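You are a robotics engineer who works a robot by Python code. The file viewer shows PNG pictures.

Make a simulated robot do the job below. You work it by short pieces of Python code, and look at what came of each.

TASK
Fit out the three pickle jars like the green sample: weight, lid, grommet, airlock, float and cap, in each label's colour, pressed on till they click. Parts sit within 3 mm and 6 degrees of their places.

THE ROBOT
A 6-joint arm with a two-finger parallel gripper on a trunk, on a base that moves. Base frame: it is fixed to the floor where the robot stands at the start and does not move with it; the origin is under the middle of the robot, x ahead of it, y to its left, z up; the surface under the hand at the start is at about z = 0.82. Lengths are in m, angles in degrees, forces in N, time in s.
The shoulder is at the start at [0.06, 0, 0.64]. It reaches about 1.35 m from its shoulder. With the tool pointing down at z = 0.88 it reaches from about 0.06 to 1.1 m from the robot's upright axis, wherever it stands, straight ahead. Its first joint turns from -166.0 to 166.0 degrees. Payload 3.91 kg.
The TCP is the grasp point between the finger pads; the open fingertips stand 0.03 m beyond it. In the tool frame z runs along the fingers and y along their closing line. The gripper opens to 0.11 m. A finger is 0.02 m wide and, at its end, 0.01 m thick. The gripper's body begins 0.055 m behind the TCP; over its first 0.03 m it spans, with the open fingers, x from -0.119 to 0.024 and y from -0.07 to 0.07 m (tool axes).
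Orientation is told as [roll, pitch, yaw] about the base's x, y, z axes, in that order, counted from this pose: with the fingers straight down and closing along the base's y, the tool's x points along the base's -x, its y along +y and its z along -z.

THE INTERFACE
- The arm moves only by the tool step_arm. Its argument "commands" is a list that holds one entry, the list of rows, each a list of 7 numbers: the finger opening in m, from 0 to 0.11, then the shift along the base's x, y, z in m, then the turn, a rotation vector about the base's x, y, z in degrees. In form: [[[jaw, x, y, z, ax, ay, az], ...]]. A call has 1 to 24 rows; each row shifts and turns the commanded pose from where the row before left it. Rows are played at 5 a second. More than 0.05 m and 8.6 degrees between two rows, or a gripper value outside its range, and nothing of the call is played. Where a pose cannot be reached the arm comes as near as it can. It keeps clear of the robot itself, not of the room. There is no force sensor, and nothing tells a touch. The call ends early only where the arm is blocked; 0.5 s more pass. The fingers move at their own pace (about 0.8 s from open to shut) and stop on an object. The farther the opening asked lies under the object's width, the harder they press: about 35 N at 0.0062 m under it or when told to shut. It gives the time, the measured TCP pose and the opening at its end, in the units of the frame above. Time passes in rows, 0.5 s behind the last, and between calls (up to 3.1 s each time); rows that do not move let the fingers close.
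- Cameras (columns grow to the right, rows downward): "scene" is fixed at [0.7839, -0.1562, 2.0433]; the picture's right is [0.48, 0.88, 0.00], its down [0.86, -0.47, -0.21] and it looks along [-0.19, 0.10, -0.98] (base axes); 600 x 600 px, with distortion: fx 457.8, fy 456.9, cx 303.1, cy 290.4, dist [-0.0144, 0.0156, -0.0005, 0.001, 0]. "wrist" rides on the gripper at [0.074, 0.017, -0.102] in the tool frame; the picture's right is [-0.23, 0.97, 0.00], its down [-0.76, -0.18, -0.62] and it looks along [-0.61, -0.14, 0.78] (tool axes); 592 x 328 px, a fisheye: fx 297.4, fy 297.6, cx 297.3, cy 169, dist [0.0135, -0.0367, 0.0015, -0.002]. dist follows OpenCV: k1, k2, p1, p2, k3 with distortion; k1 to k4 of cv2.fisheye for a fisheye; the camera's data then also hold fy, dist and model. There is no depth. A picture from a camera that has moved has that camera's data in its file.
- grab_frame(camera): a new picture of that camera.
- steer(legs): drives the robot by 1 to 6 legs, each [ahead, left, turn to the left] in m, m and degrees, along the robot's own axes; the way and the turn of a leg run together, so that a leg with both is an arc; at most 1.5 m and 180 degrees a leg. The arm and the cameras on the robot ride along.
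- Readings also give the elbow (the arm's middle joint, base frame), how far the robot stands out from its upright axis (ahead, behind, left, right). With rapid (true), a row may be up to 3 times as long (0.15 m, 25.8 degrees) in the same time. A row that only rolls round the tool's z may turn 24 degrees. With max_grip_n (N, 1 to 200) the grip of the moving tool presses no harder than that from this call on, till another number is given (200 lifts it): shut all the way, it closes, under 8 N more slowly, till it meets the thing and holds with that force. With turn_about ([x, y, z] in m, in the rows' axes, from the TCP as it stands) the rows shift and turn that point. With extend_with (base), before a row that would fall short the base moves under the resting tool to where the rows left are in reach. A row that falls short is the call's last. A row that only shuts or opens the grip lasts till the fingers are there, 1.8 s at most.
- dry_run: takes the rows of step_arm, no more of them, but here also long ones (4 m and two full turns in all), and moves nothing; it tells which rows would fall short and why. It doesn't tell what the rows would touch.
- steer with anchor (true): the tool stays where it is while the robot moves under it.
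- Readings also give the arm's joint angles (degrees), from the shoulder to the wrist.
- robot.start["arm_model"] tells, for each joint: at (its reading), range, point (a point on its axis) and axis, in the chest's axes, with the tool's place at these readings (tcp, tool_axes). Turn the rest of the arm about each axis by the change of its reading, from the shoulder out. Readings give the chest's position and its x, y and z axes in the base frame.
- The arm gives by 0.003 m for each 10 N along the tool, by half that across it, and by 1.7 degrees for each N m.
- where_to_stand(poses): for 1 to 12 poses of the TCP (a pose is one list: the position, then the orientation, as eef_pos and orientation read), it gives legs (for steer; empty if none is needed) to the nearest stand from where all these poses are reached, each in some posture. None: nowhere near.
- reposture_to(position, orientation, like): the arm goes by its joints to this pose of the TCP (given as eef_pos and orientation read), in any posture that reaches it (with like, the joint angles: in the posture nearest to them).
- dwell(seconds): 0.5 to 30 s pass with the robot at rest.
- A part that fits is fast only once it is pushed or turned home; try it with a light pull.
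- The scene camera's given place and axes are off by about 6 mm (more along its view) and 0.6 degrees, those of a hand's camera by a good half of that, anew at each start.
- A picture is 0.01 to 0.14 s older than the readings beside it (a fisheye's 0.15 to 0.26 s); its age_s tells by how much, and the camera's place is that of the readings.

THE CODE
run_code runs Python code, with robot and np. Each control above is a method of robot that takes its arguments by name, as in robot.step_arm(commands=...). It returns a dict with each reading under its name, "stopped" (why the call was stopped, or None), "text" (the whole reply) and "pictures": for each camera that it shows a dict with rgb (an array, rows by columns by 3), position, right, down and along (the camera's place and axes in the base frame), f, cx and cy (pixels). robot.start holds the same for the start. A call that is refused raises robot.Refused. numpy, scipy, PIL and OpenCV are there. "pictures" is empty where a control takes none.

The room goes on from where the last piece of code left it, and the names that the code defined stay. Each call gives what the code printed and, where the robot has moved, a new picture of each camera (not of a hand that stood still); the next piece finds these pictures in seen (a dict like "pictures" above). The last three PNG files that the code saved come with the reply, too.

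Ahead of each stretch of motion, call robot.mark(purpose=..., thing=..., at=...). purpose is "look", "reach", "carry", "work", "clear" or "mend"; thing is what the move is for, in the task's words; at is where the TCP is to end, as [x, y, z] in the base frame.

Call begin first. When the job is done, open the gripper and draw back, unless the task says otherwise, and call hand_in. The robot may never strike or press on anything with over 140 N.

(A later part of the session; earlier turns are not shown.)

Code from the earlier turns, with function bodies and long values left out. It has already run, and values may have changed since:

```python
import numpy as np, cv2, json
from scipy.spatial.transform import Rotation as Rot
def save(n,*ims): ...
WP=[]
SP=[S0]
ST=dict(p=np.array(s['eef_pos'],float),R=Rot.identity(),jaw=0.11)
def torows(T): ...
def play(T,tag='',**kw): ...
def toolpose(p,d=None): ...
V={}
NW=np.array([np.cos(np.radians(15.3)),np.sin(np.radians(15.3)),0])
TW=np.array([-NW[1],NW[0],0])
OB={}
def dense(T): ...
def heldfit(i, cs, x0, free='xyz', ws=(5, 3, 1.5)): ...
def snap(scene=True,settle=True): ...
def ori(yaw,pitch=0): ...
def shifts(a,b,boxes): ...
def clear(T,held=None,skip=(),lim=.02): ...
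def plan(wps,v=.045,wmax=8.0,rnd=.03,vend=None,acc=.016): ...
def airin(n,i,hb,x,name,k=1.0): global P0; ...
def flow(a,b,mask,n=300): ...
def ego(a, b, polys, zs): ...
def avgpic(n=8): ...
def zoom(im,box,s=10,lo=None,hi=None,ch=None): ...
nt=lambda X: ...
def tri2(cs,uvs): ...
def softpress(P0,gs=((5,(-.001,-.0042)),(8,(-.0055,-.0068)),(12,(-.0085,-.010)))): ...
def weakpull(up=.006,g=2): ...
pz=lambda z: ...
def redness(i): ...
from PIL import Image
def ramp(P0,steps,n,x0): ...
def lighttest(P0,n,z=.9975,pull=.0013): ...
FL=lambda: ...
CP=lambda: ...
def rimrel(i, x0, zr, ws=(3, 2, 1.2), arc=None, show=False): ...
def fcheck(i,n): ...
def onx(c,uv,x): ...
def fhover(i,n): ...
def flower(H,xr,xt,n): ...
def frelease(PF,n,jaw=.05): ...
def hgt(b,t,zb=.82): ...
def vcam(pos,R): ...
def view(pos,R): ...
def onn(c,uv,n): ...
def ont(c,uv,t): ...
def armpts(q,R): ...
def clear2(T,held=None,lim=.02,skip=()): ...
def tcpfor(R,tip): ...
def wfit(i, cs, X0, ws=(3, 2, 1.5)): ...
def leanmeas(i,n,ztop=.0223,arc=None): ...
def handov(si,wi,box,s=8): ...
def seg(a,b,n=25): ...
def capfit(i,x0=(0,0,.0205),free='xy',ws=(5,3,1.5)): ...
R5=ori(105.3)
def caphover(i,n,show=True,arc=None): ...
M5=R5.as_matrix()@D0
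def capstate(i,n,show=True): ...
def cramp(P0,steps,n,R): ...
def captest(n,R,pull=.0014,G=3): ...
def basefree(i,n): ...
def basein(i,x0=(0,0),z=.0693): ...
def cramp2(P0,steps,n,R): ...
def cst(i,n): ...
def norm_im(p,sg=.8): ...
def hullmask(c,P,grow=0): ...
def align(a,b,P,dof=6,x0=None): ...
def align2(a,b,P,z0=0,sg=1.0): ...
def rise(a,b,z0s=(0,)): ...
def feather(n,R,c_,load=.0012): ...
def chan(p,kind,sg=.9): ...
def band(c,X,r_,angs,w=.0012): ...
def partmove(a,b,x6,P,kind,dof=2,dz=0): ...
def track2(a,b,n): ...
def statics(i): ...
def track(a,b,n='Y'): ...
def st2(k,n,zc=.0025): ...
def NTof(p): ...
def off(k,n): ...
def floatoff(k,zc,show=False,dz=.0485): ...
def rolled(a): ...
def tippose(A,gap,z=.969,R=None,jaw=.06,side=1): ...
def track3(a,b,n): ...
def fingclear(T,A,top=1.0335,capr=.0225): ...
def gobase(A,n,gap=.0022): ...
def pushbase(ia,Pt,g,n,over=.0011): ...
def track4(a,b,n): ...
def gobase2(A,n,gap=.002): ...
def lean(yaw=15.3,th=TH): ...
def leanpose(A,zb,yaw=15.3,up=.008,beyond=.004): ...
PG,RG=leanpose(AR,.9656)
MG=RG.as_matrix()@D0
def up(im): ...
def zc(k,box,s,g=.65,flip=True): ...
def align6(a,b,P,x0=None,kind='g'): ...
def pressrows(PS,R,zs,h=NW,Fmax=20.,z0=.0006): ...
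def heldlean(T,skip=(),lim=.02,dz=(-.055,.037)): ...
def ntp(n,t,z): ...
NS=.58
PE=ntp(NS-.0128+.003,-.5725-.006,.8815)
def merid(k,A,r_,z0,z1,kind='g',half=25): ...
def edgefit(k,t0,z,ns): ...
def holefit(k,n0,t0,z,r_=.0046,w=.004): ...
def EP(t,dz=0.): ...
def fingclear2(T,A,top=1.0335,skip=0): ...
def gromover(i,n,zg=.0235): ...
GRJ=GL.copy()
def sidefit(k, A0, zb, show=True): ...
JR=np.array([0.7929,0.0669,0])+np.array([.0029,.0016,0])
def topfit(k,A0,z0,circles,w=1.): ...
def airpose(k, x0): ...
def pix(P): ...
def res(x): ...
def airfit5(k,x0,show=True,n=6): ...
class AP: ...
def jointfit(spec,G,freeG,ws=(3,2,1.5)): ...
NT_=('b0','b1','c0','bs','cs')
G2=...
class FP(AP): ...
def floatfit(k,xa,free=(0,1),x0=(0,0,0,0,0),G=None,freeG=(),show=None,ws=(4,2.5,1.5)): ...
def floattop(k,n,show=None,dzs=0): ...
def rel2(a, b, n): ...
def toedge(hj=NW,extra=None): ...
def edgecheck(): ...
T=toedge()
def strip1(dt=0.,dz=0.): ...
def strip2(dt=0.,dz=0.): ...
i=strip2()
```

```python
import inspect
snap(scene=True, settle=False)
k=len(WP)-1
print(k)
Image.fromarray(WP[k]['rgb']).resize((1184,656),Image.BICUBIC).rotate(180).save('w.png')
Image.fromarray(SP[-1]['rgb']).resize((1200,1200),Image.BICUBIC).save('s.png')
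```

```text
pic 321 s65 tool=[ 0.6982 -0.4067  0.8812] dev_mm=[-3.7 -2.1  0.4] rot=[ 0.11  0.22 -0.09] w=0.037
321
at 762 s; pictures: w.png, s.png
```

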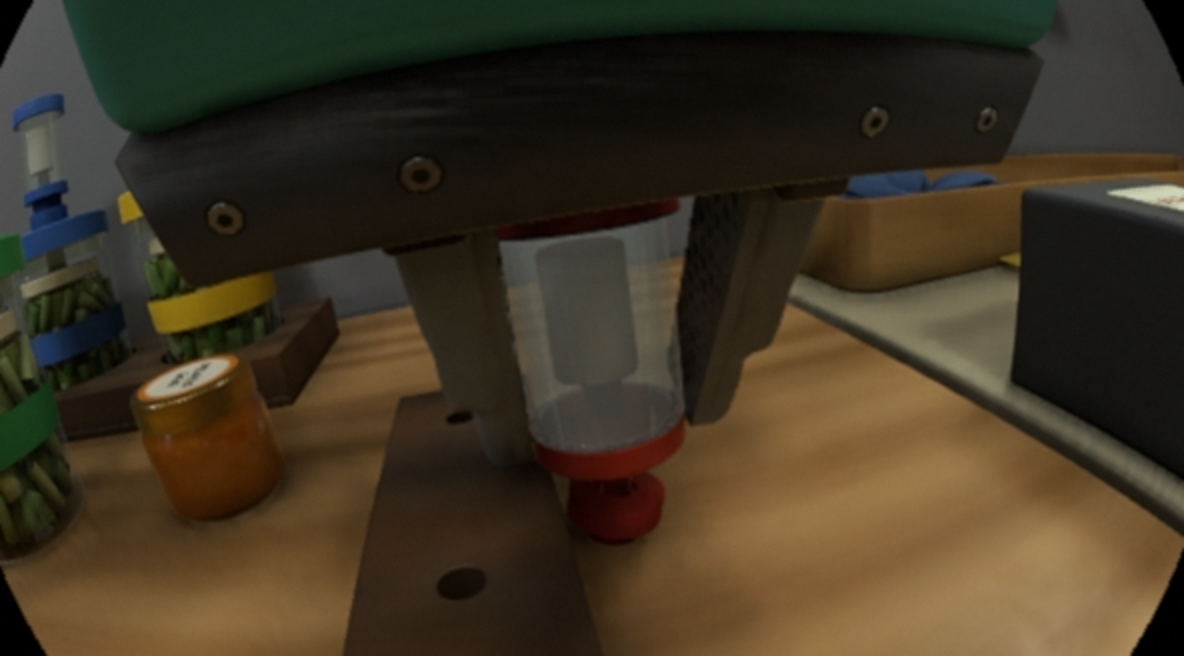

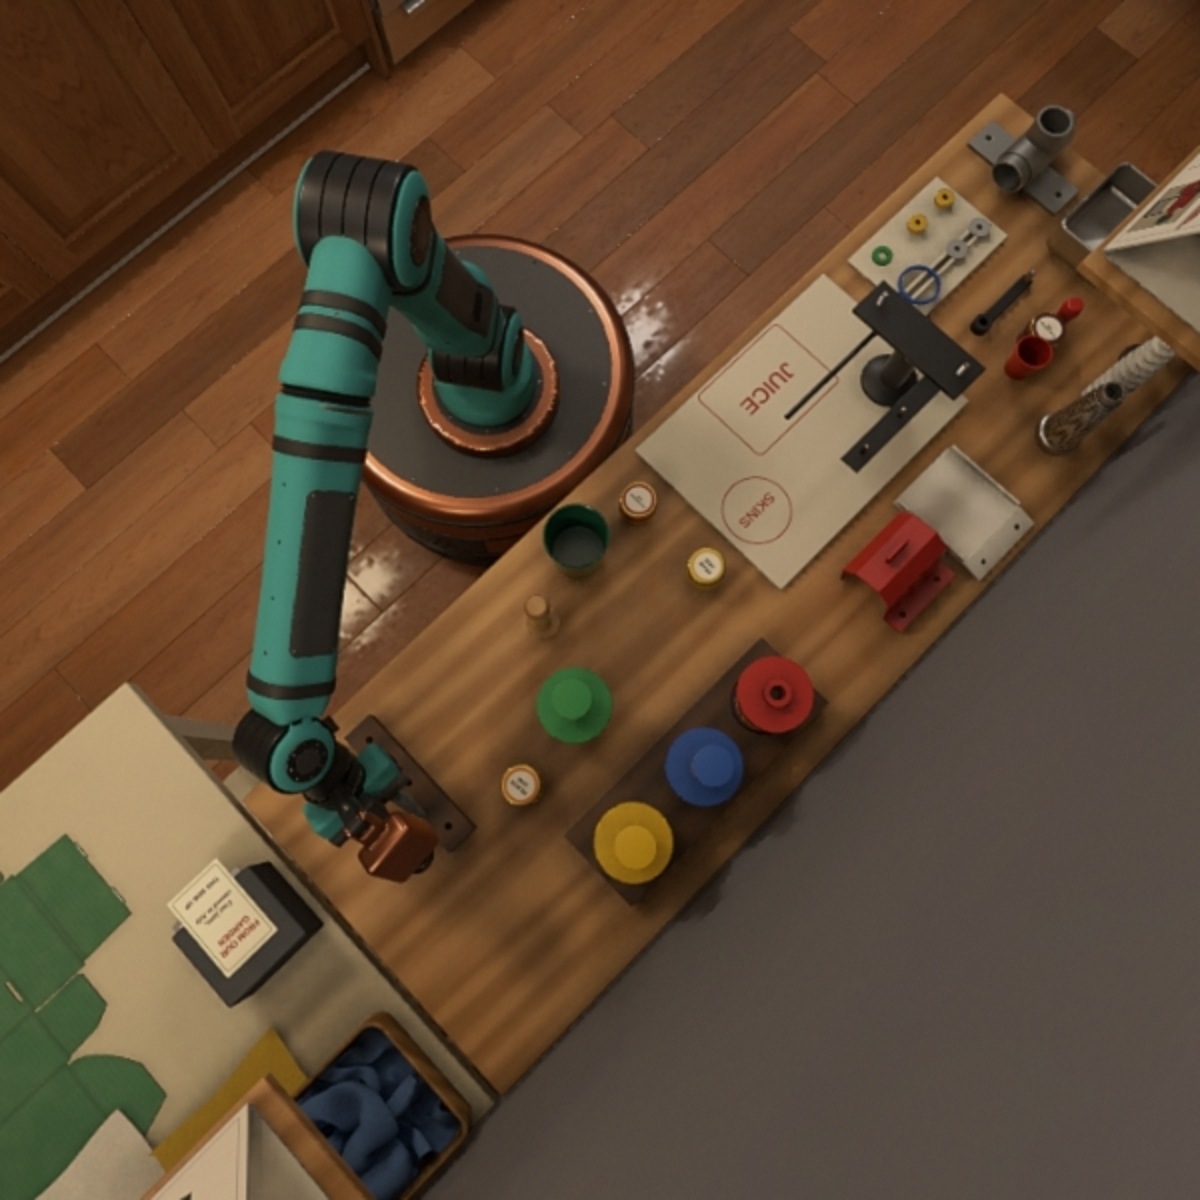

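```python
P0=ST['p'].copy()
H1=ntp(.4653-.0142+.003,-.5386,.907)
print(H1,NTof(P0))
T=[(P0+[0,0,.002],RG,0.),(P0+[0,0,.006],RG,0.),(P0+[0,0,.012],RG,0.)]
_p=ST['p'];ST['p']=T[-1][0].copy()
T+=plan([(P0+[0,0,.040],RG,0.),(H1+[0,0,.016],RG,0.),(H1,RG,0.)],v=.03,acc=.009,rnd=.015,vend=.004);ST['p']=_p
print(len(T),clear(T))
robot.mark(purpose='mend',thing='red airlock',at=[float(x) for x in H1])
play(T,'lift out, over hole',max_grip_n=200)
i=snap(scene=False)
t,R=toolpose(WP[i])
X=jointfit([(i,[14,0,-31.4,0,0],[0,1,2],NT_)],G2,[])[1][0]
print('tool nt',NTof(t),t[2],'hole',holefit(i,.4653,-.5388,.848),holefit(i,.5407,-.5388,.848))
save('a.png',zc(i,(200,0,400,230),4,.6))
```

```text
[ 0.5801 -0.3997  0.907 ] (0.5703, -0.5755)
12 {('fingers', 'rack3'): (0.0199, 0), ('fingers', 'rack4'): (0.0045, 0), ('fingers', 'rack5'): (0.0075, 0)}
[321] lift out, over hole t=764.5 rows=12 pos=[ 0.5763 -0.402   0.9066] dev_mm=[-3.8 -2.3 -0.4] ori=[  0.2 -34.8  15.1] w=0.037 j=[47.1, 1.5, 0.0, 109.6, 37.2, 57.1, -79.8] 
pic 322 s65 tool=[ 0.576  -0.4017  0.9074] dev_mm=[-4.1 -2.   0.4] rot=[ 0.14  0.17 -0.06] w=0.037
322 [ 15.44  -0.2  -31.25   0.     0.  ] n 84 rms 0.43
tool nt (0.4496047234456938, -0.53941617636819) 0.9073997051073271 hole [ 0.6349  0.4647 -0.5392] [ 0.0069  0.5445 -0.537 ]
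at 765 s; pictures: scene, wrist, a.png
```

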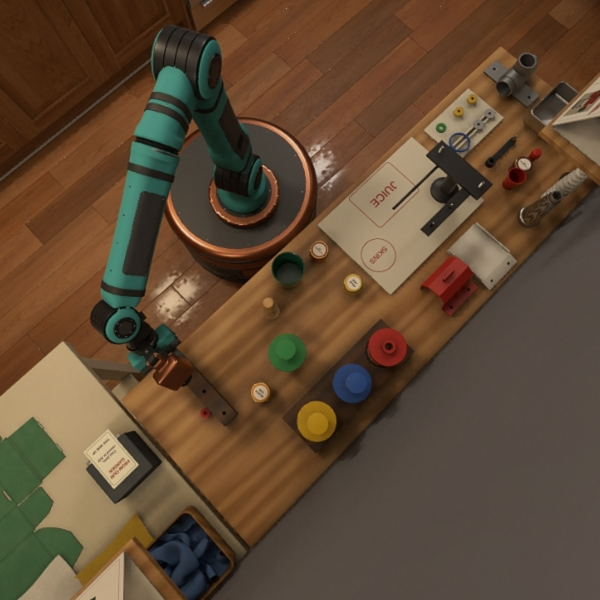

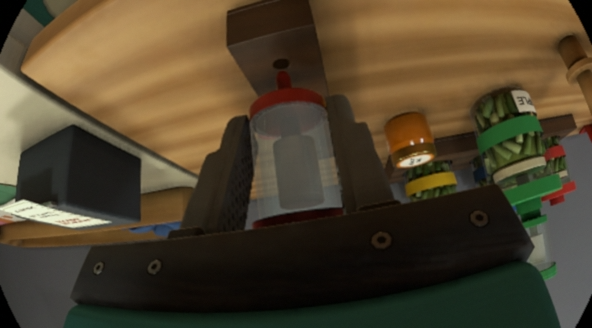

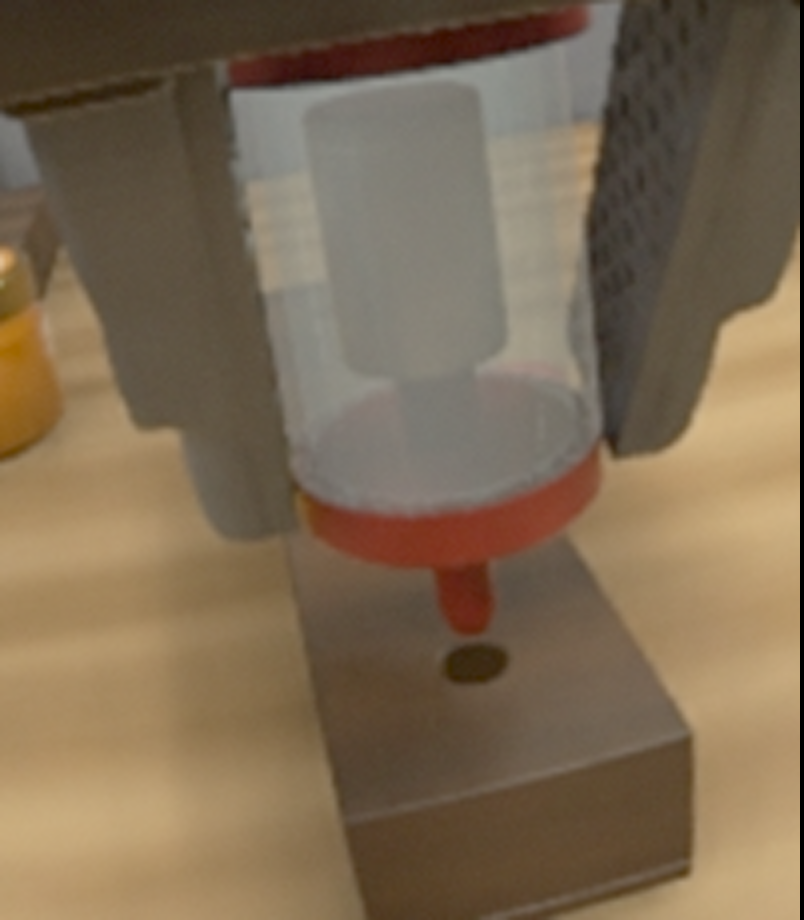

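```python
Hs=np.r_[H1[:2]+TW[:2]*.0004,.8787]
robot.mark(purpose='mend',thing='red airlock',at=[float(x) for x in Hs])
play([(Hs+[0,0,d],RG,0.) for d in (.024,.019,.012,.006,.002,0.)],'into rack')
i=snap(scene=False,settle=False)
X=jointfit([(i,[14,0,-31.4,0,0],[0,1,2],NT_)],G2,[])[1][0]
GRM=np.array([.7119,-.4030,.8336]);G1=np.r_[GRM[:2]+[.0032,.0016],.8575]
zt=MG[:,2]
T=[(Hs,RG,.045),(Hs,RG,.058)]
_p,_j=ST['p'],ST['jaw'];ST['jaw']=.058
T+=plan([(Hs-zt*.06,RG,.058),(Hs-zt*.07+[0,0,.04],RG,.058),(G1+[-.04,-.01,.125],ori(70,-10),.045),(G1+[0,0,.07],R5,.036),(G1+[0,0,.028],R5,.036)],v=.045,acc=.012,rnd=.03,vend=.005);ST['jaw']=_j
OB['aRp']=(*ntp(.4650,-.539,0)[:2],.0225,.914)
print(len(T),clear(T),fingclear2(T,ntp(.4650,-.539,0),top=.9135,skip=4))
print(robot.dry_run(commands=[torows(T)])['text'][:300])
```

```text
[322] into rack t=766.6 rows=6 pos=[ 0.5768 -0.3999  0.8792] dev_mm=[-3.2 -0.6  0.5] ori=[  0.3 -35.1  15.2] w=0.037 j=[47.1, 2.3, 0.0, 111.8, 38.7, 54.7, -82.2] 
pic 323 s65 tool=[ 0.577  -0.4003  0.8796] dev_mm=[-3.1 -1.   0.9] rot=[ 0.21 -0.03  0.01] w=0.037
323 [ 15.01  -0.21 -31.2    0.     0.  ] n 81 rms 0.36
21 {('body', 'aRp'): (0.0195, 0), ('fingers', 'rack0'): (0.0004, 0), ('fingers', 'rack1'): (0.0008, 0), ('fingers', 'rack2'): (0.0161, 0), ('fingers', 'aRp'): (-0.0008, 0), ('fingers', 'rack3'): (0.0084, 20), ('fingers', 'rack4'): (0.0075, 20), ('fingers', 'rack5'): (0.0075, 20), ('fingers', 'rack6'): (0.009, 20)} [10.3  8.9]
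every row is in reach
at 767 s; pictures: scene, wrist
```

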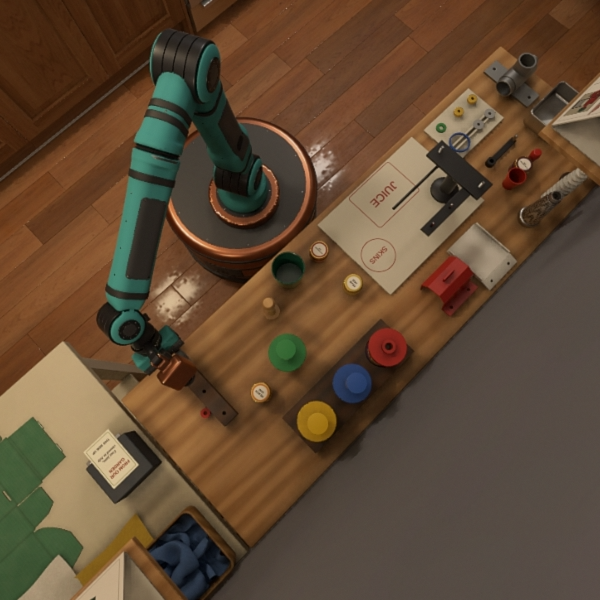

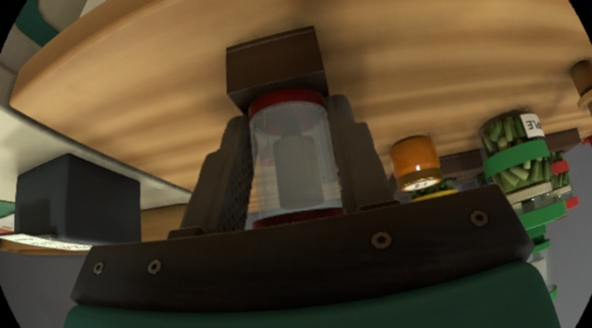

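```python
robot.mark(purpose='mend',thing='red grommet',at=[float(x) for x in G1+[0,0,.028]])
play(T,'to grommet')
i=snap(scene=True)
t,R=toolpose(WP[i])
rel=R.T@(GRM-t)
x,E,q2=heldfit(i,[(0,V['rg'],np.r_[-50:51:5.,130:231:5.],None),(0,V['rgh'],'all',None)],rel,free='xy',ws=(5,3,1.5))
print('pred',rel,'fit',x,q2,'world',t+R@x)
save('a.png',zc(i,(200,30,400,230),4,.6,False))
```

```text
[323] to grommet t=772.0 rows=21 pos=[ 0.7115 -0.4033  0.8861] dev_mm=[-3.6 -1.9  0.6] ori=[  0.3   0.1 105.4] w=0.036 j=[31.7, 17.4, 0.0, 87.6, -0.2, 74.8, -136.9] 
pic 324 s66 tool=[ 0.712  -0.4038  0.8863] dev_mm=[-3.1 -2.4  0.8] rot=[-0.17  0.2   0.03] w=0.036
pred [-0.0009 -0.0003  0.0527] fit [-0.0012 -0.0009  0.0527] 0.49604986910107174 world [ 0.7124 -0.4025  0.8336]
at 773 s; pictures: scene, wrist, a.png
```

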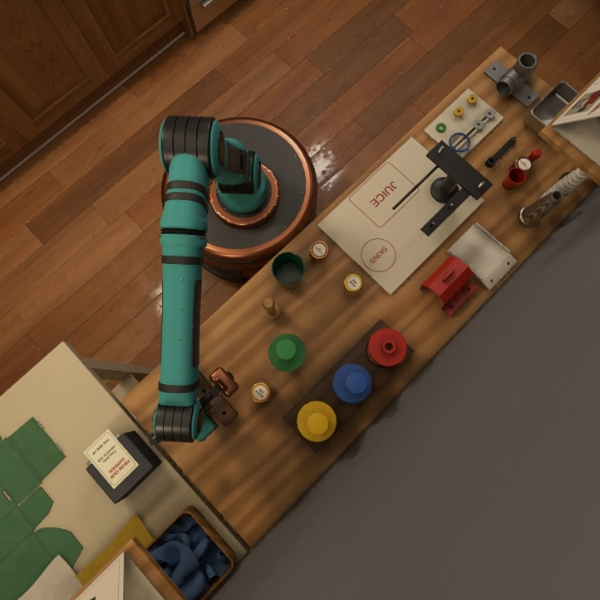

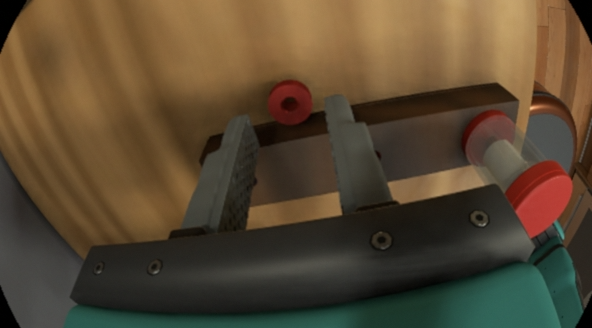

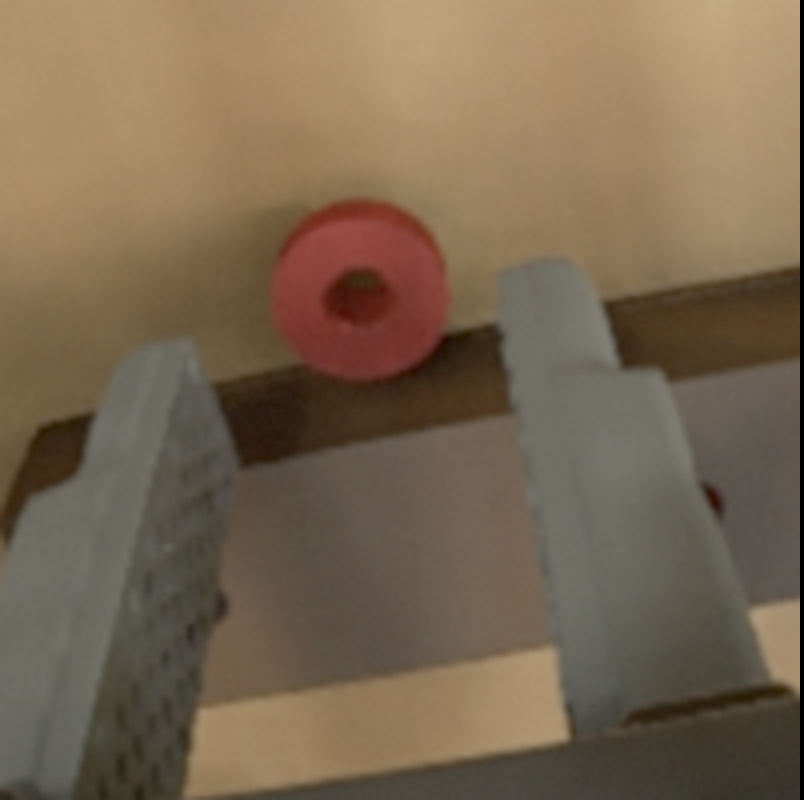

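```python
G1=np.r_[GRM[:2]+[.0032+.0004,.0016+.0008],.8572]
robot.mark(purpose='mend',thing='red grommet',at=[float(x) for x in G1])
play([(G1+[0,0,d],R5,.036) for d in (.018,.007,.001,0.)]+[(G1,R5,0.)],'grip grommet',max_grip_n=200)
i=snap(scene=False,settle=False)
x,E,q2=heldfit(i,[(0,V['rg'],np.r_[-50:51:5.,130:231:5.],None),(0,V['rgh'],'all',None)],(0,0,.0235),free='xy',ws=(5,3,1.5));print(x,q2)
GH_=np.r_[GRJ[:2],1.001]
T=plan([(G1+[0,0,.06],R5,0.),(G1+[-.03,.06,.22],R5,0.),(np.r_[GH_[:2]-NW[:2]*.09-TW[:2]*.05,1.10],R5,0.),(GH_+[0,0,.06]+TW*.0,R5,0.),(GH_,R5,0.)],v=.045,acc=.012,rnd=.05,vend=.004)
print(len(T),clear(T))
print(robot.dry_run(commands=[torows(T[:24])])['text'][:300])
```

```text
[324] grip grommet t=774.2 rows=5 pos=[ 0.7122 -0.403   0.857 ] dev_mm=[-3.3 -2.4 -0.2] ori=[  0.3   0.1 105.4] w=0.022 j=[31.7, 18.0, 0.0, 89.9, -0.2, 72.0, -136.9] 
pic 325 s66 tool=[ 0.7115 -0.4029  0.8572] dev_mm=[-4.  -2.3 -0. ] rot=[-0.16  0.26 -0.  ] w=0.022
[-0.001  -0.0001  0.0235] 0.39322251070119274
21 {('fingers', 'rack3'): (0.0125, 0), ('fingers', 'rack4'): (-0.0006, 0), ('fingers', 'rack5'): (-0.0004, 0), ('fingers', 'rack6'): (0.0131, 0), ('fingers', 'jRc'): (0.002, 20)}
every row is in reach
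at 774 s; pictures: scene, wrist
```

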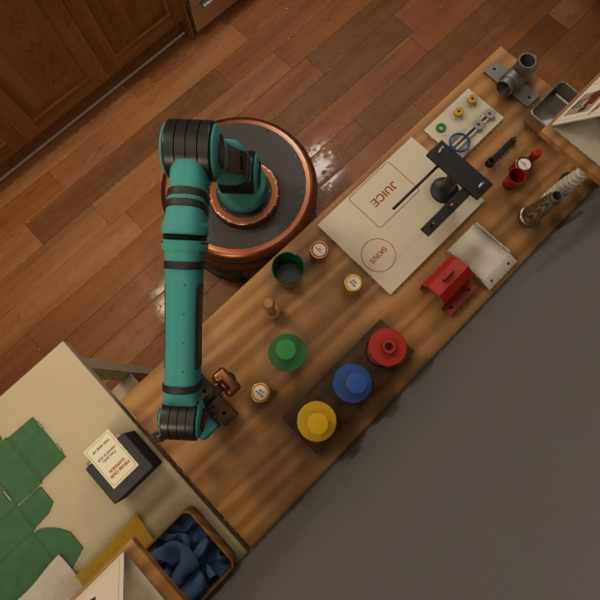

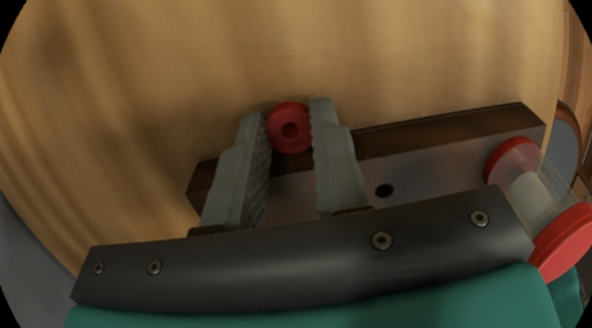

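```python
GH_=np.r_[JR[:2]-TW[:2]*.001,1.001]
T=plan([(G1+[0,0,.06],R5,0.),(G1+[-.03,.06,.22],R5,0.),(np.r_[GH_[:2]-NW[:2]*.09-TW[:2]*.05,1.10],R5,0.),(GH_+[0,0,.06],R5,0.),(GH_,R5,0.)],v=.045,acc=.012,rnd=.05,vend=.004)
robot.mark(purpose='mend',thing='red grommet',at=[float(x) for x in GH_])
play(T,'carry grommet')
i=snap(scene=False)
rel,x,E=gromover(i,'R')
save('a.png',zc(i,(200,10,400,210),4,.6,False))
```

```text
[325] carry grommet t=779.3 rows=21 pos=[0.792  0.0665 1.0007] dev_mm=[-4.1 -1.  -0.3] ori=[  0.4   0.1 105.4] w=0.022 j=[-5.2, 13.4, 0.0, 81.0, -0.2, 85.6, -100.0] 
pic 326 s66 tool=[0.7915 0.0663 1.0009] dev_mm=[-4.5 -1.2 -0.1] rot=[-0.25  0.25 -0.  ] w=0.022
lid [0.7916 0.0677 0.9452] [-0.0014 -0.0007  0.0557] 0.42 grommet [-0.0011  0.0002  0.0235] 0.25 lid-grommet [-0.38 -0.87 32.22]
at 780 s; pictures: scene, wrist, a.png
```

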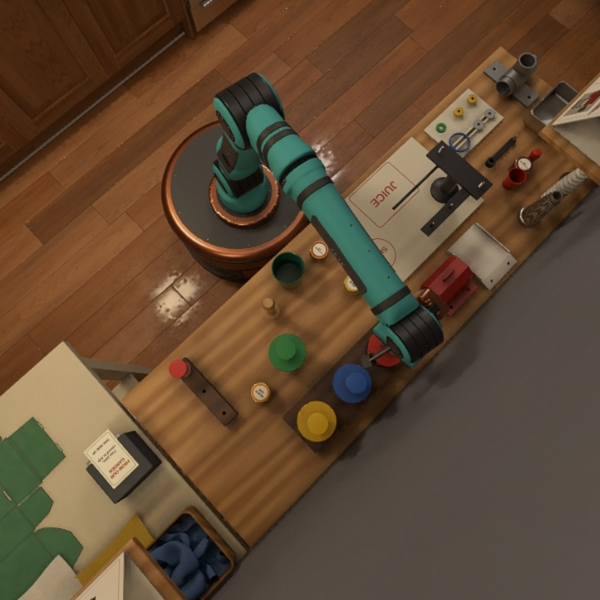

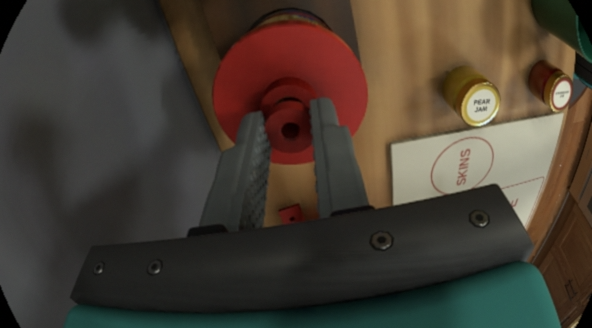

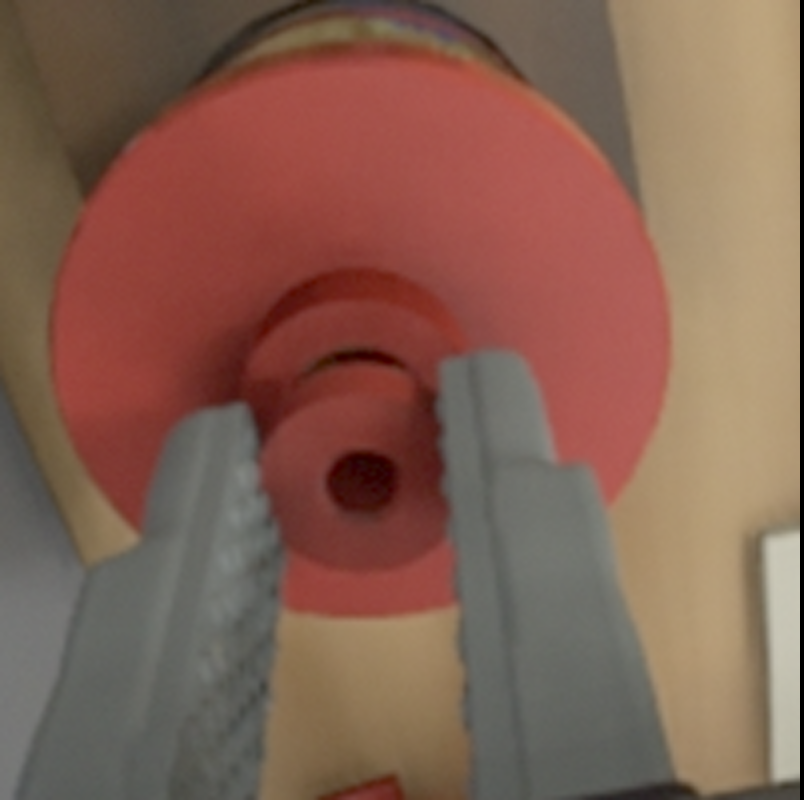

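```python
GL=np.r_[(GH_+M5@np.array([-.0003,-.0007,0]))[:2],0]
robot.mark(purpose='work',thing='red grommet',at=[float(GL[0]),float(GL[1]),.9892])
play([(GL+[0,0,z],R5,0.) for z in (.998,.995,.992,.990,.9892)],'on catch')
a=snap(scene=False,settle=False);ra=gromover(a,'R')
play([(GL+[0,0,z],R5,0.) for z in (.9875,.9858,.984,.9822)],'press')
b=snap(scene=False,settle=False);rb_=gromover(b,'R')
play([(GL+[0,0,z],R5,0.) for z in (.986,.9892,.9912)],'light pull')
c=snap(scene=False);rc_=gromover(c,'R')
save('a.png',np.hstack([zc(k,(200,10,400,210),2.5,.6,False) for k in (a,b,c)]))
```

```text
[326] on catch t=781.0 rows=5 pos=[0.7933 0.0662 0.9894] dev_mm=[-3.4 -1.8  0.2] ori=[  0.3   0.1 105.4] w=0.022 j=[-5.2, 13.5, 0.0, 82.1, -0.1, 84.4, -100.1] 
pic 327 s66 tool=[0.7932 0.0667 0.9896] dev_mm=[-3.4 -1.3  0.4] rot=[-0.19  0.27  0.05] w=0.022
lid [0.7928 0.068  0.9448] [-0.0014 -0.0002  0.0448] 0.37 grommet [-0.0011  0.0002  0.0235] 0.34 lid-grommet [-0.32 -0.33 21.3 ]
[327] press t=782.1 rows=4 pos=[0.7943 0.0665 0.9892] dev_mm=[-2.4 -1.5  7. ] ori=[  0.1   0.  105.3] w=0.022 j=[-5.1, 13.5, 0.0, 82.3, 0.0, 84.1, -100.1] 
pic 328 s66 tool=[0.7937 0.0665 0.9889] dev_mm=[-3.  -1.5  6.7] rot=[-0.07  0.04 -0.04] w=0.022
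lid [0.7934 0.0671 0.9463] [-0.0007  0.      0.0425] 0.43 grommet [-0.0012  0.0002  0.0235] 0.36 lid-grommet [ 0.46 -0.12 19.04]
[328] light pull t=783.1 rows=3 pos=[0.793  0.0659 0.9898] dev_mm=[-3.7 -2.1 -1.4] ori=[  0.3   0.  105.2] w=0.022 j=[-5.2, 13.4, 0.0, 82.2, -0.1, 84.3, -100.1] 
pic 329 s66 tool=[0.7928 0.0657 0.9905] dev_mm=[-3.9 -2.3 -0.7] rot=[-0.18  0.24 -0.04] w=0.022
lid [0.7924 0.0662 0.9478] [-0.0007  0.0001  0.0427] 0.37 grommet [-0.0012  0.0002  0.0235] 0.28 lid-grommet [ 0.46 -0.07 19.2 ]
at 784 s; pictures: scene, wrist, a.png
```

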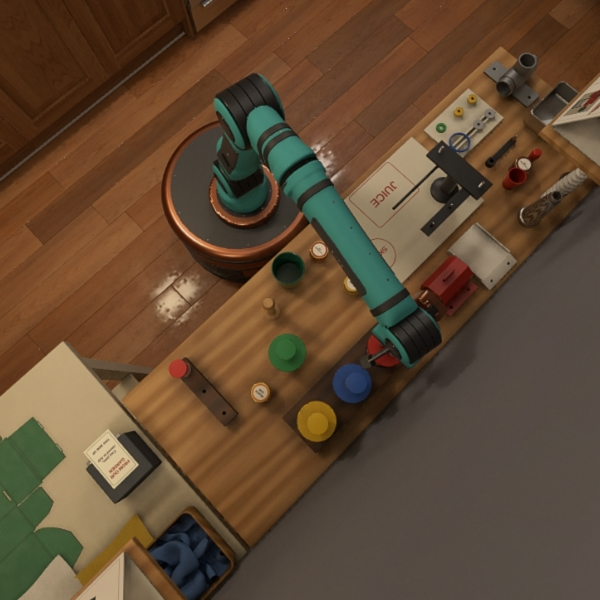

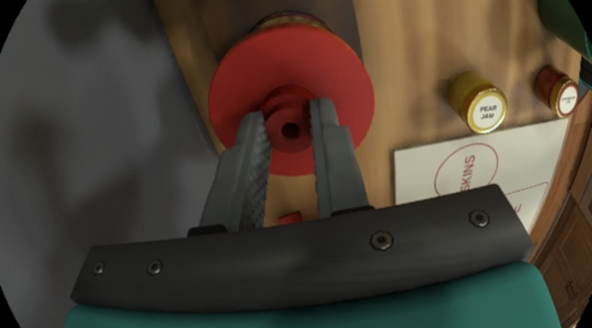

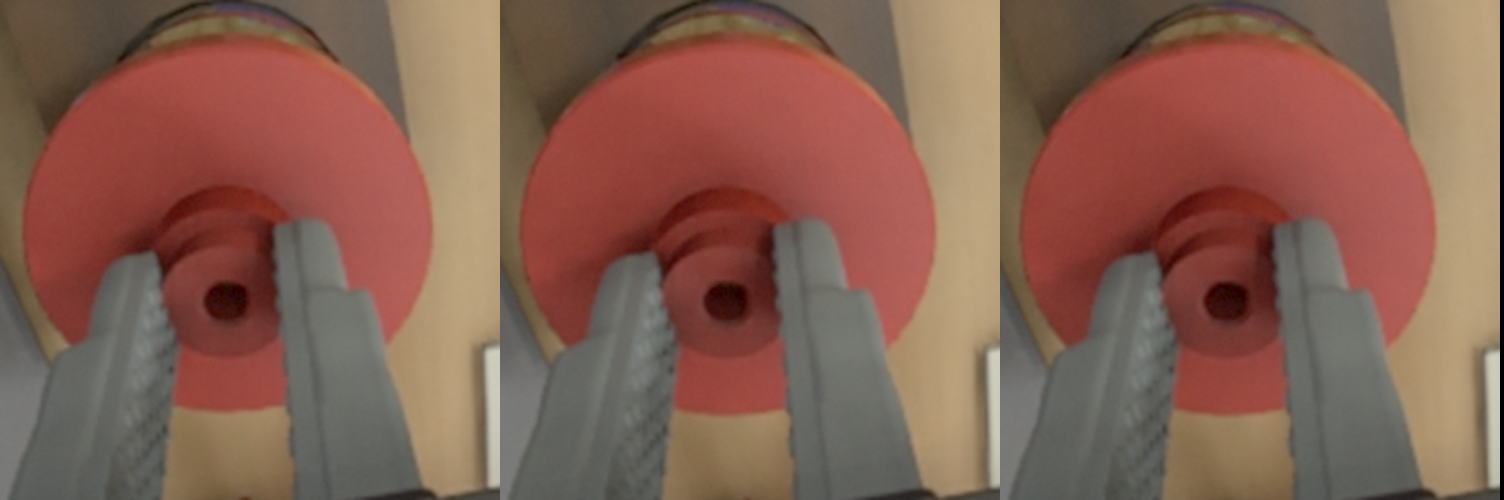

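```python
save('a.png',np.vstack([zc(k,(235,0,355,45),8,.5,False) for k in (327,328,329)]))
BXT={'lidL':(204,60,228,115),'lidR':(356,45,380,92),'lidT':(262,22,320,34),'jar':(268,8,312,22),'jam':(450,70,510,135),'mat':(385,140,450,200),'trayR':(345,0,370,35)}
shifts(327,328,BXT);shifts(328,329,BXT)
print(rise(328,329))
```

```text
327 328 [('lidL', array([-0.87, -0.24])), ('lidR', array([ 0.78, -1.02])), ('lidT', array([ 0.23, -0.51])), ('jar', array([ 0.21, -0.74])), ('jam', array([1.75, 0.56])), ('mat', array([0.91, 0.22])), ('trayR', array([1.57, 3.65]))]
328 329 [('lidL', array([-0.1 ,  0.29])), ('lidR', array([-0.97, -1.85])), ('lidT', array([-0.1 ,  0.05])), ('jar', array([-0.15,  0.61])), ('jam', array([-1.01,  0.92])), ('mat', array([-0.65,  0.58])), ('trayR', array([0.13, 6.3 ]))]
328 329 cmd 9.0 pose 1.63 moved [ 0.17 -1.06  0.08] rot [-0.21  0.21 -0.01] 0.59
[ 0.1673 -1.0613  0.0791 -3.6168  3.6477 -0.2223]
at 784 s; pictures: a.png
```

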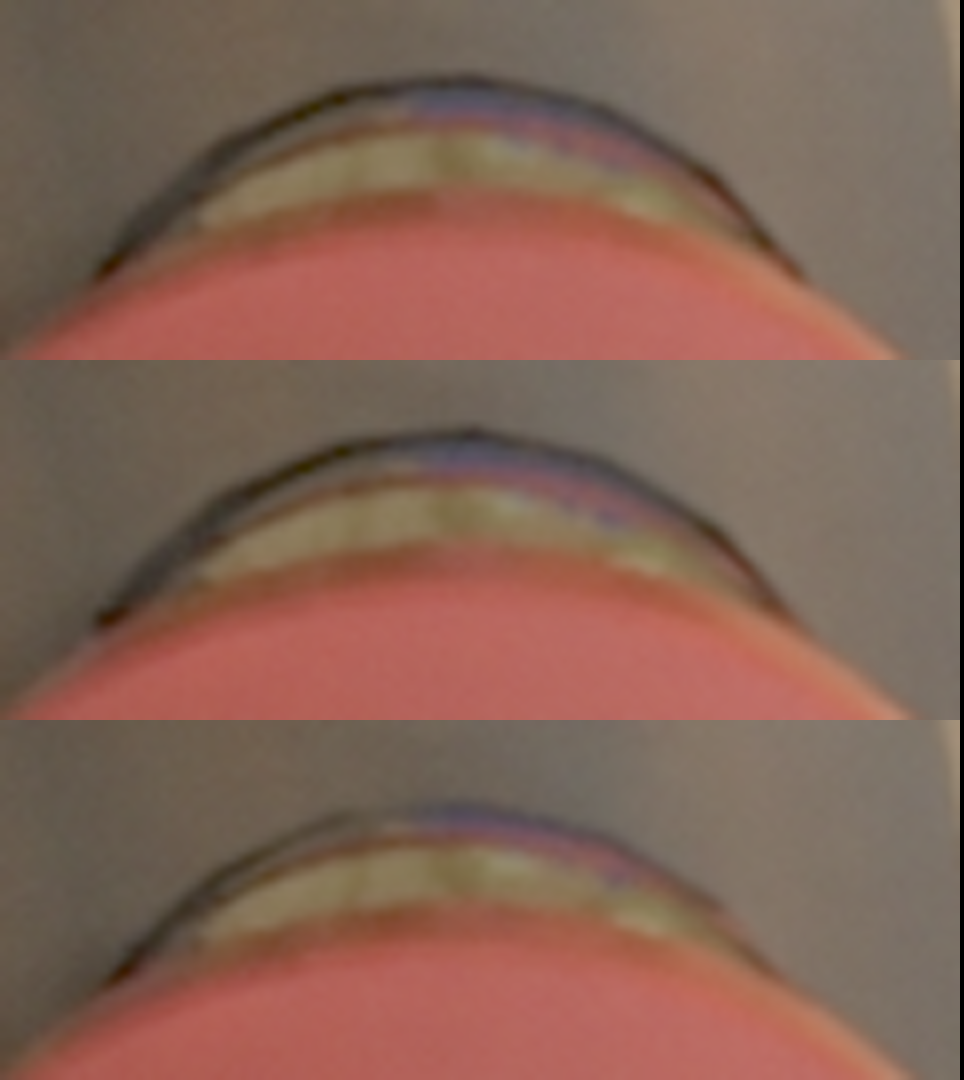

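```python
robot.mark(purpose='work',thing='red grommet',at=[float(GL[0]),float(GL[1]),.9892])
play([(GL+[0,0,z],R5,0.) for z in (.987,.982,.978,.9765,.9765)],'firm press')
b=snap(scene=False,settle=False);rb_=gromover(b,'R')
play([(GL+[0,0,z],R5,0.) for z in (.982,.987,.9897,.9912)],'light pull')
c=snap(scene=False);rc_=gromover(c,'R');rise(b,c)
```

```text
[329] firm press t=784.7 rows=5 pos=[0.7931 0.0645 0.9882] dev_mm=[-3.6 -3.5 11.7] ori=[ -0.1   0.2 105.3] w=0.022 j=[-5.1, 13.5, 0.0, 82.4, -0.1, 83.8, -100.1] 
pic 330 s66 tool=[0.7926 0.0655 0.9892] dev_mm=[-4.1 -2.5 12.7] rot=[-0.15 -0.12  0.03] w=0.022
lid [0.7924 0.0661 0.9468] [-0.0007  0.0001  0.0424] 0.4 grommet [-0.0011  0.0002  0.0235] 0.35 lid-grommet [ 0.38 -0.1  18.9 ]
[330] light pull t=785.7 rows=4 pos=[0.7935 0.0645 0.9883] dev_mm=[-3.2 -3.5 -2.9] ori=[  0.1   0.2 105.2] w=0.022 j=[-5.1, 13.4, 0.0, 82.3, -0.1, 84.1, -100.1] 
pic 331 s66 tool=[0.7935 0.0649 0.9888] dev_mm=[-3.2 -3.1 -2.4] rot=[-0.22  0.24 -0.01] w=0.022
lid [0.793  0.0679 0.9466] [-0.0031 -0.0005  0.0422] 0.28 grommet [-0.0011  0.0002  0.0235] 0.33 lid-grommet [-1.96 -0.67 18.71]
330 331 cmd 14.7 pose -0.38 moved [ 0.13 -0.07  0.18] rot [-0.12  0.28  0.01] 0.43
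at 786 s; pictures: scene, wrist
```

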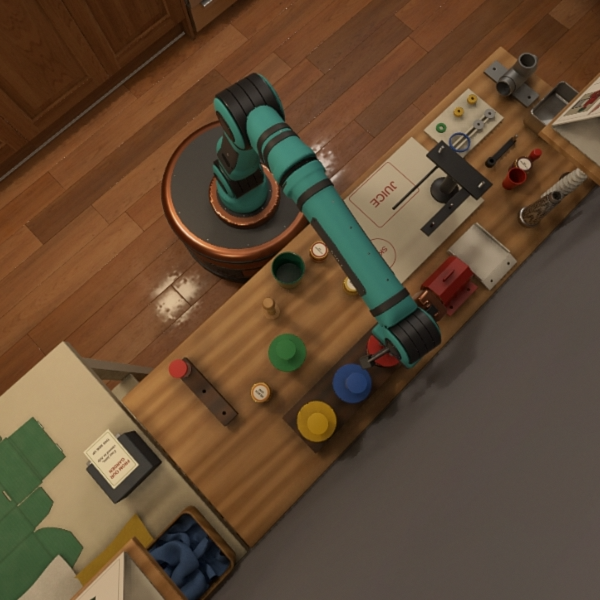

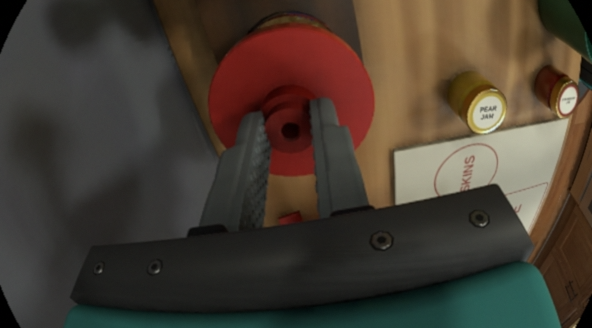

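```python
shifts(329,331,BXT)
def tiltrows(P,angs,z):
    T=[];g=np.r_[P[:2],z]+[0,0,-.030]
    for a_ in angs:
        dR=Rot.from_rotvec(np.radians(a_)*TW);T.append((g+dR.apply([0,0,.030]),dR*R5,0.))
    return T
robot.mark(purpose='work',thing='red grommet',at=[float(GL[0]),float(GL[1]),.9892])
play([(GL+[0,0,.9875],R5,0.),(GL+[0,0,.985],R5,0.)]+tiltrows(GL,(-.25,-.5,-.5),.985),'press with tilt')
b=snap(scene=False,settle=False)
play(tiltrows(GL,(-.2,0),.985)+[(GL+[0,0,z],R5,0.) for z in (.988,.9902,.9912)],'light pull')
c=snap(scene=False);rc_=gromover(c,'R');rise(331,b);rise(331,c);shifts(331,b,BXT);shifts(331,c,BXT)
```

```text
329 331 [('lidL', array([0.14, 0.12])), ('lidR', array([-0.22, -0.7 ])), ('lidT', array([0.29, 0.16])), ('jar', array([0.38, 0.29])), ('jam', array([-0.07,  0.39])), ('mat', array([-0.2 ,  0.16])), ('trayR', array([0.1 , 2.08]))]
[331] press with tilt t=787.4 rows=5 pos=[0.7915 0.0662 0.9867] dev_mm=[-4.9 -1.7  1.7] ori=[ -0.3   0.3 105.3] w=0.022 j=[-5.1, 13.2, 0.0, 82.7, -0.2, 83.7, -100.1] 
pic 332 s66 tool=[0.7912 0.0658 0.9876] dev_mm=[-5.2 -2.1  2.6] rot=[-0.34  0.16 -0.03] w=0.022
[332] light pull t=788.4 rows=5 pos=[0.7944 0.0645 0.9891] dev_mm=[-2.3 -3.5 -2.1] ori=[  0.2   0.1 105.2] w=0.022 j=[-5.1, 13.4, 0.0, 82.2, -0.2, 84.3, -100.1] 
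pic 333 s66 tool=[0.7934 0.0657 0.9892] dev_mm=[-3.3 -2.3 -2. ] rot=[-0.33  0.11 -0.08] w=0.022
lid [0.7929 0.0661 0.9465] [-0.0007  0.0002  0.0427] 0.42 grommet [-0.0011  0.0002  0.0235] 0.22 lid-grommet [ 0.43  0.03 19.25]
331 332 cmd -6.2 pose -1.24 moved [-0.67 -0.08 -0.44] rot [ 0.03 -0.24 -0.  ] 0.42
331 333 cmd 0.0 pose 0.45 moved [ 0.14  0.38 -0.01] rot [-0.07 -0.05 -0.03] 0.31
331 332 [('lidL', array([-0.02,  0.07])), ('lidR', array([0.05, 0.15])), ('lidT', array([0.23, 0.15])), ('jar', array([-0.04,  0.04])), ('jam', array([0.41, 0.64])), ('mat', array([0.27, 0.23])), ('trayR', array([0.04, 0.27]))]
331 333 [('lidL', array([ 0.13, -0.12])), ('lidR', array([0.23, 0.14])), ('lidT', array([0.15, 0.04])), ('jar', array([ 0.09, -0.24])), ('jam', array([ 0.32, -0.12])), ('mat', array([ 0.4 , -0.12])), ('trayR', array([0.49, 1.37]))]
at 789 s; pictures: scene, wrist
```

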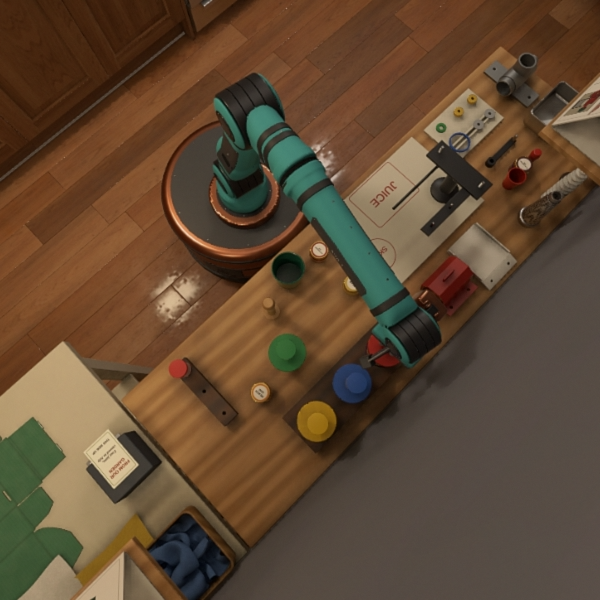

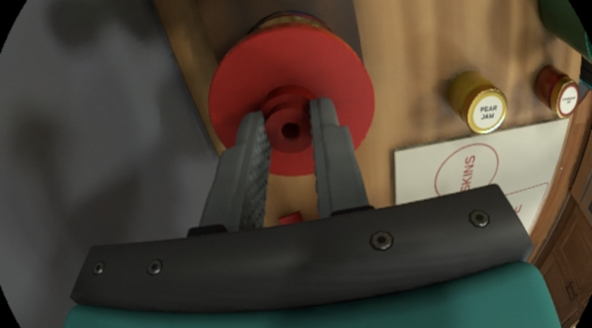

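```python
robot.mark(purpose='work',thing='red grommet',at=[float(GL[0]),float(GL[1]),.9892])
play([(GL+[0,0,.9875],R5,0.),(GL+[0,0,.985],R5,0.)]+tiltrows(GL,(.4,.8,1.2,1.2),.985),'press with tilt')
b=snap(scene=False,settle=False)
play(tiltrows(GL,(.6,0),.985)+[(GL+[0,0,z],R5,0.) for z in (.988,.9902,.9912)],'light pull')
c=snap(scene=False);rc_=gromover(c,'R');rise(333,b);rise(333,c);shifts(333,b,BXT);shifts(333,c,BXT)
```

```text
[333] press with tilt t=790.2 rows=6 pos=[0.7946 0.0649 0.989 ] dev_mm=[-2.7 -3.3  4. ] ori=[  0.4   0.3 105.2] w=0.022 j=[-5.2, 13.6, 0.0, 82.1, -0.4, 84.5, -100.0] 
pic 334 s66 tool=[0.794  0.0652 0.9893] dev_mm=[-3.2 -3.   4.3] rot=[-0.1  -0.81 -0.08] w=0.022
[334] light pull t=791.4 rows=5 pos=[0.7942 0.0649 0.989 ] dev_mm=[-2.5 -3.1 -2.2] ori=[  0.4   0.3 105.2] w=0.022 j=[-5.2, 13.4, 0.0, 82.3, -0.3, 84.3, -100.0] 
pic 335 s66 tool=[0.7932 0.0669 0.9892] dev_mm=[-3.5 -1.1 -2. ] rot=[-0.26  0.19 -0.09] w=0.022
lid [0.7927 0.0674 0.9466] [-0.0008  0.0001  0.0426] 0.38 grommet [-0.0011  0.0002  0.0235] 0.35 lid-grommet [ 0.35 -0.07 19.08]
333 334 cmd -6.21 pose 0.04 moved [ 0.37 -0.22 -0.02] rot [ 0.01  0.24 -0.03] 0.37
333 335 cmd 0.0 pose -0.04 moved [0.   0.53 0.03] rot [ 0.2  -0.   -0.04] 0.48
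333 334 [('lidL', array([-0.15,  0.31])), ('lidR', array([-0.22, -0.16])), ('lidT', array([-0.12,  0.23])), ('jar', array([-0.31,  0.18])), ('jam', array([-0.48, -0.32])), ('mat', array([-0.35, -0.13])), ('trayR', array([0.14, 2.35]))]
333 335 [('lidL', array([ 0.03, -0.07])), ('lidR', array([0.37, 0.68])), ('lidT', array([-0.07,  0.26])), ('jar', array([-0.37, -0.24])), ('jam', array([ 0.37, -1.04])), ('mat', array([ 0.24, -0.69])), ('trayR', array([-0.14, -3.09]))]
at 792 s; pictures: scene, wrist
```

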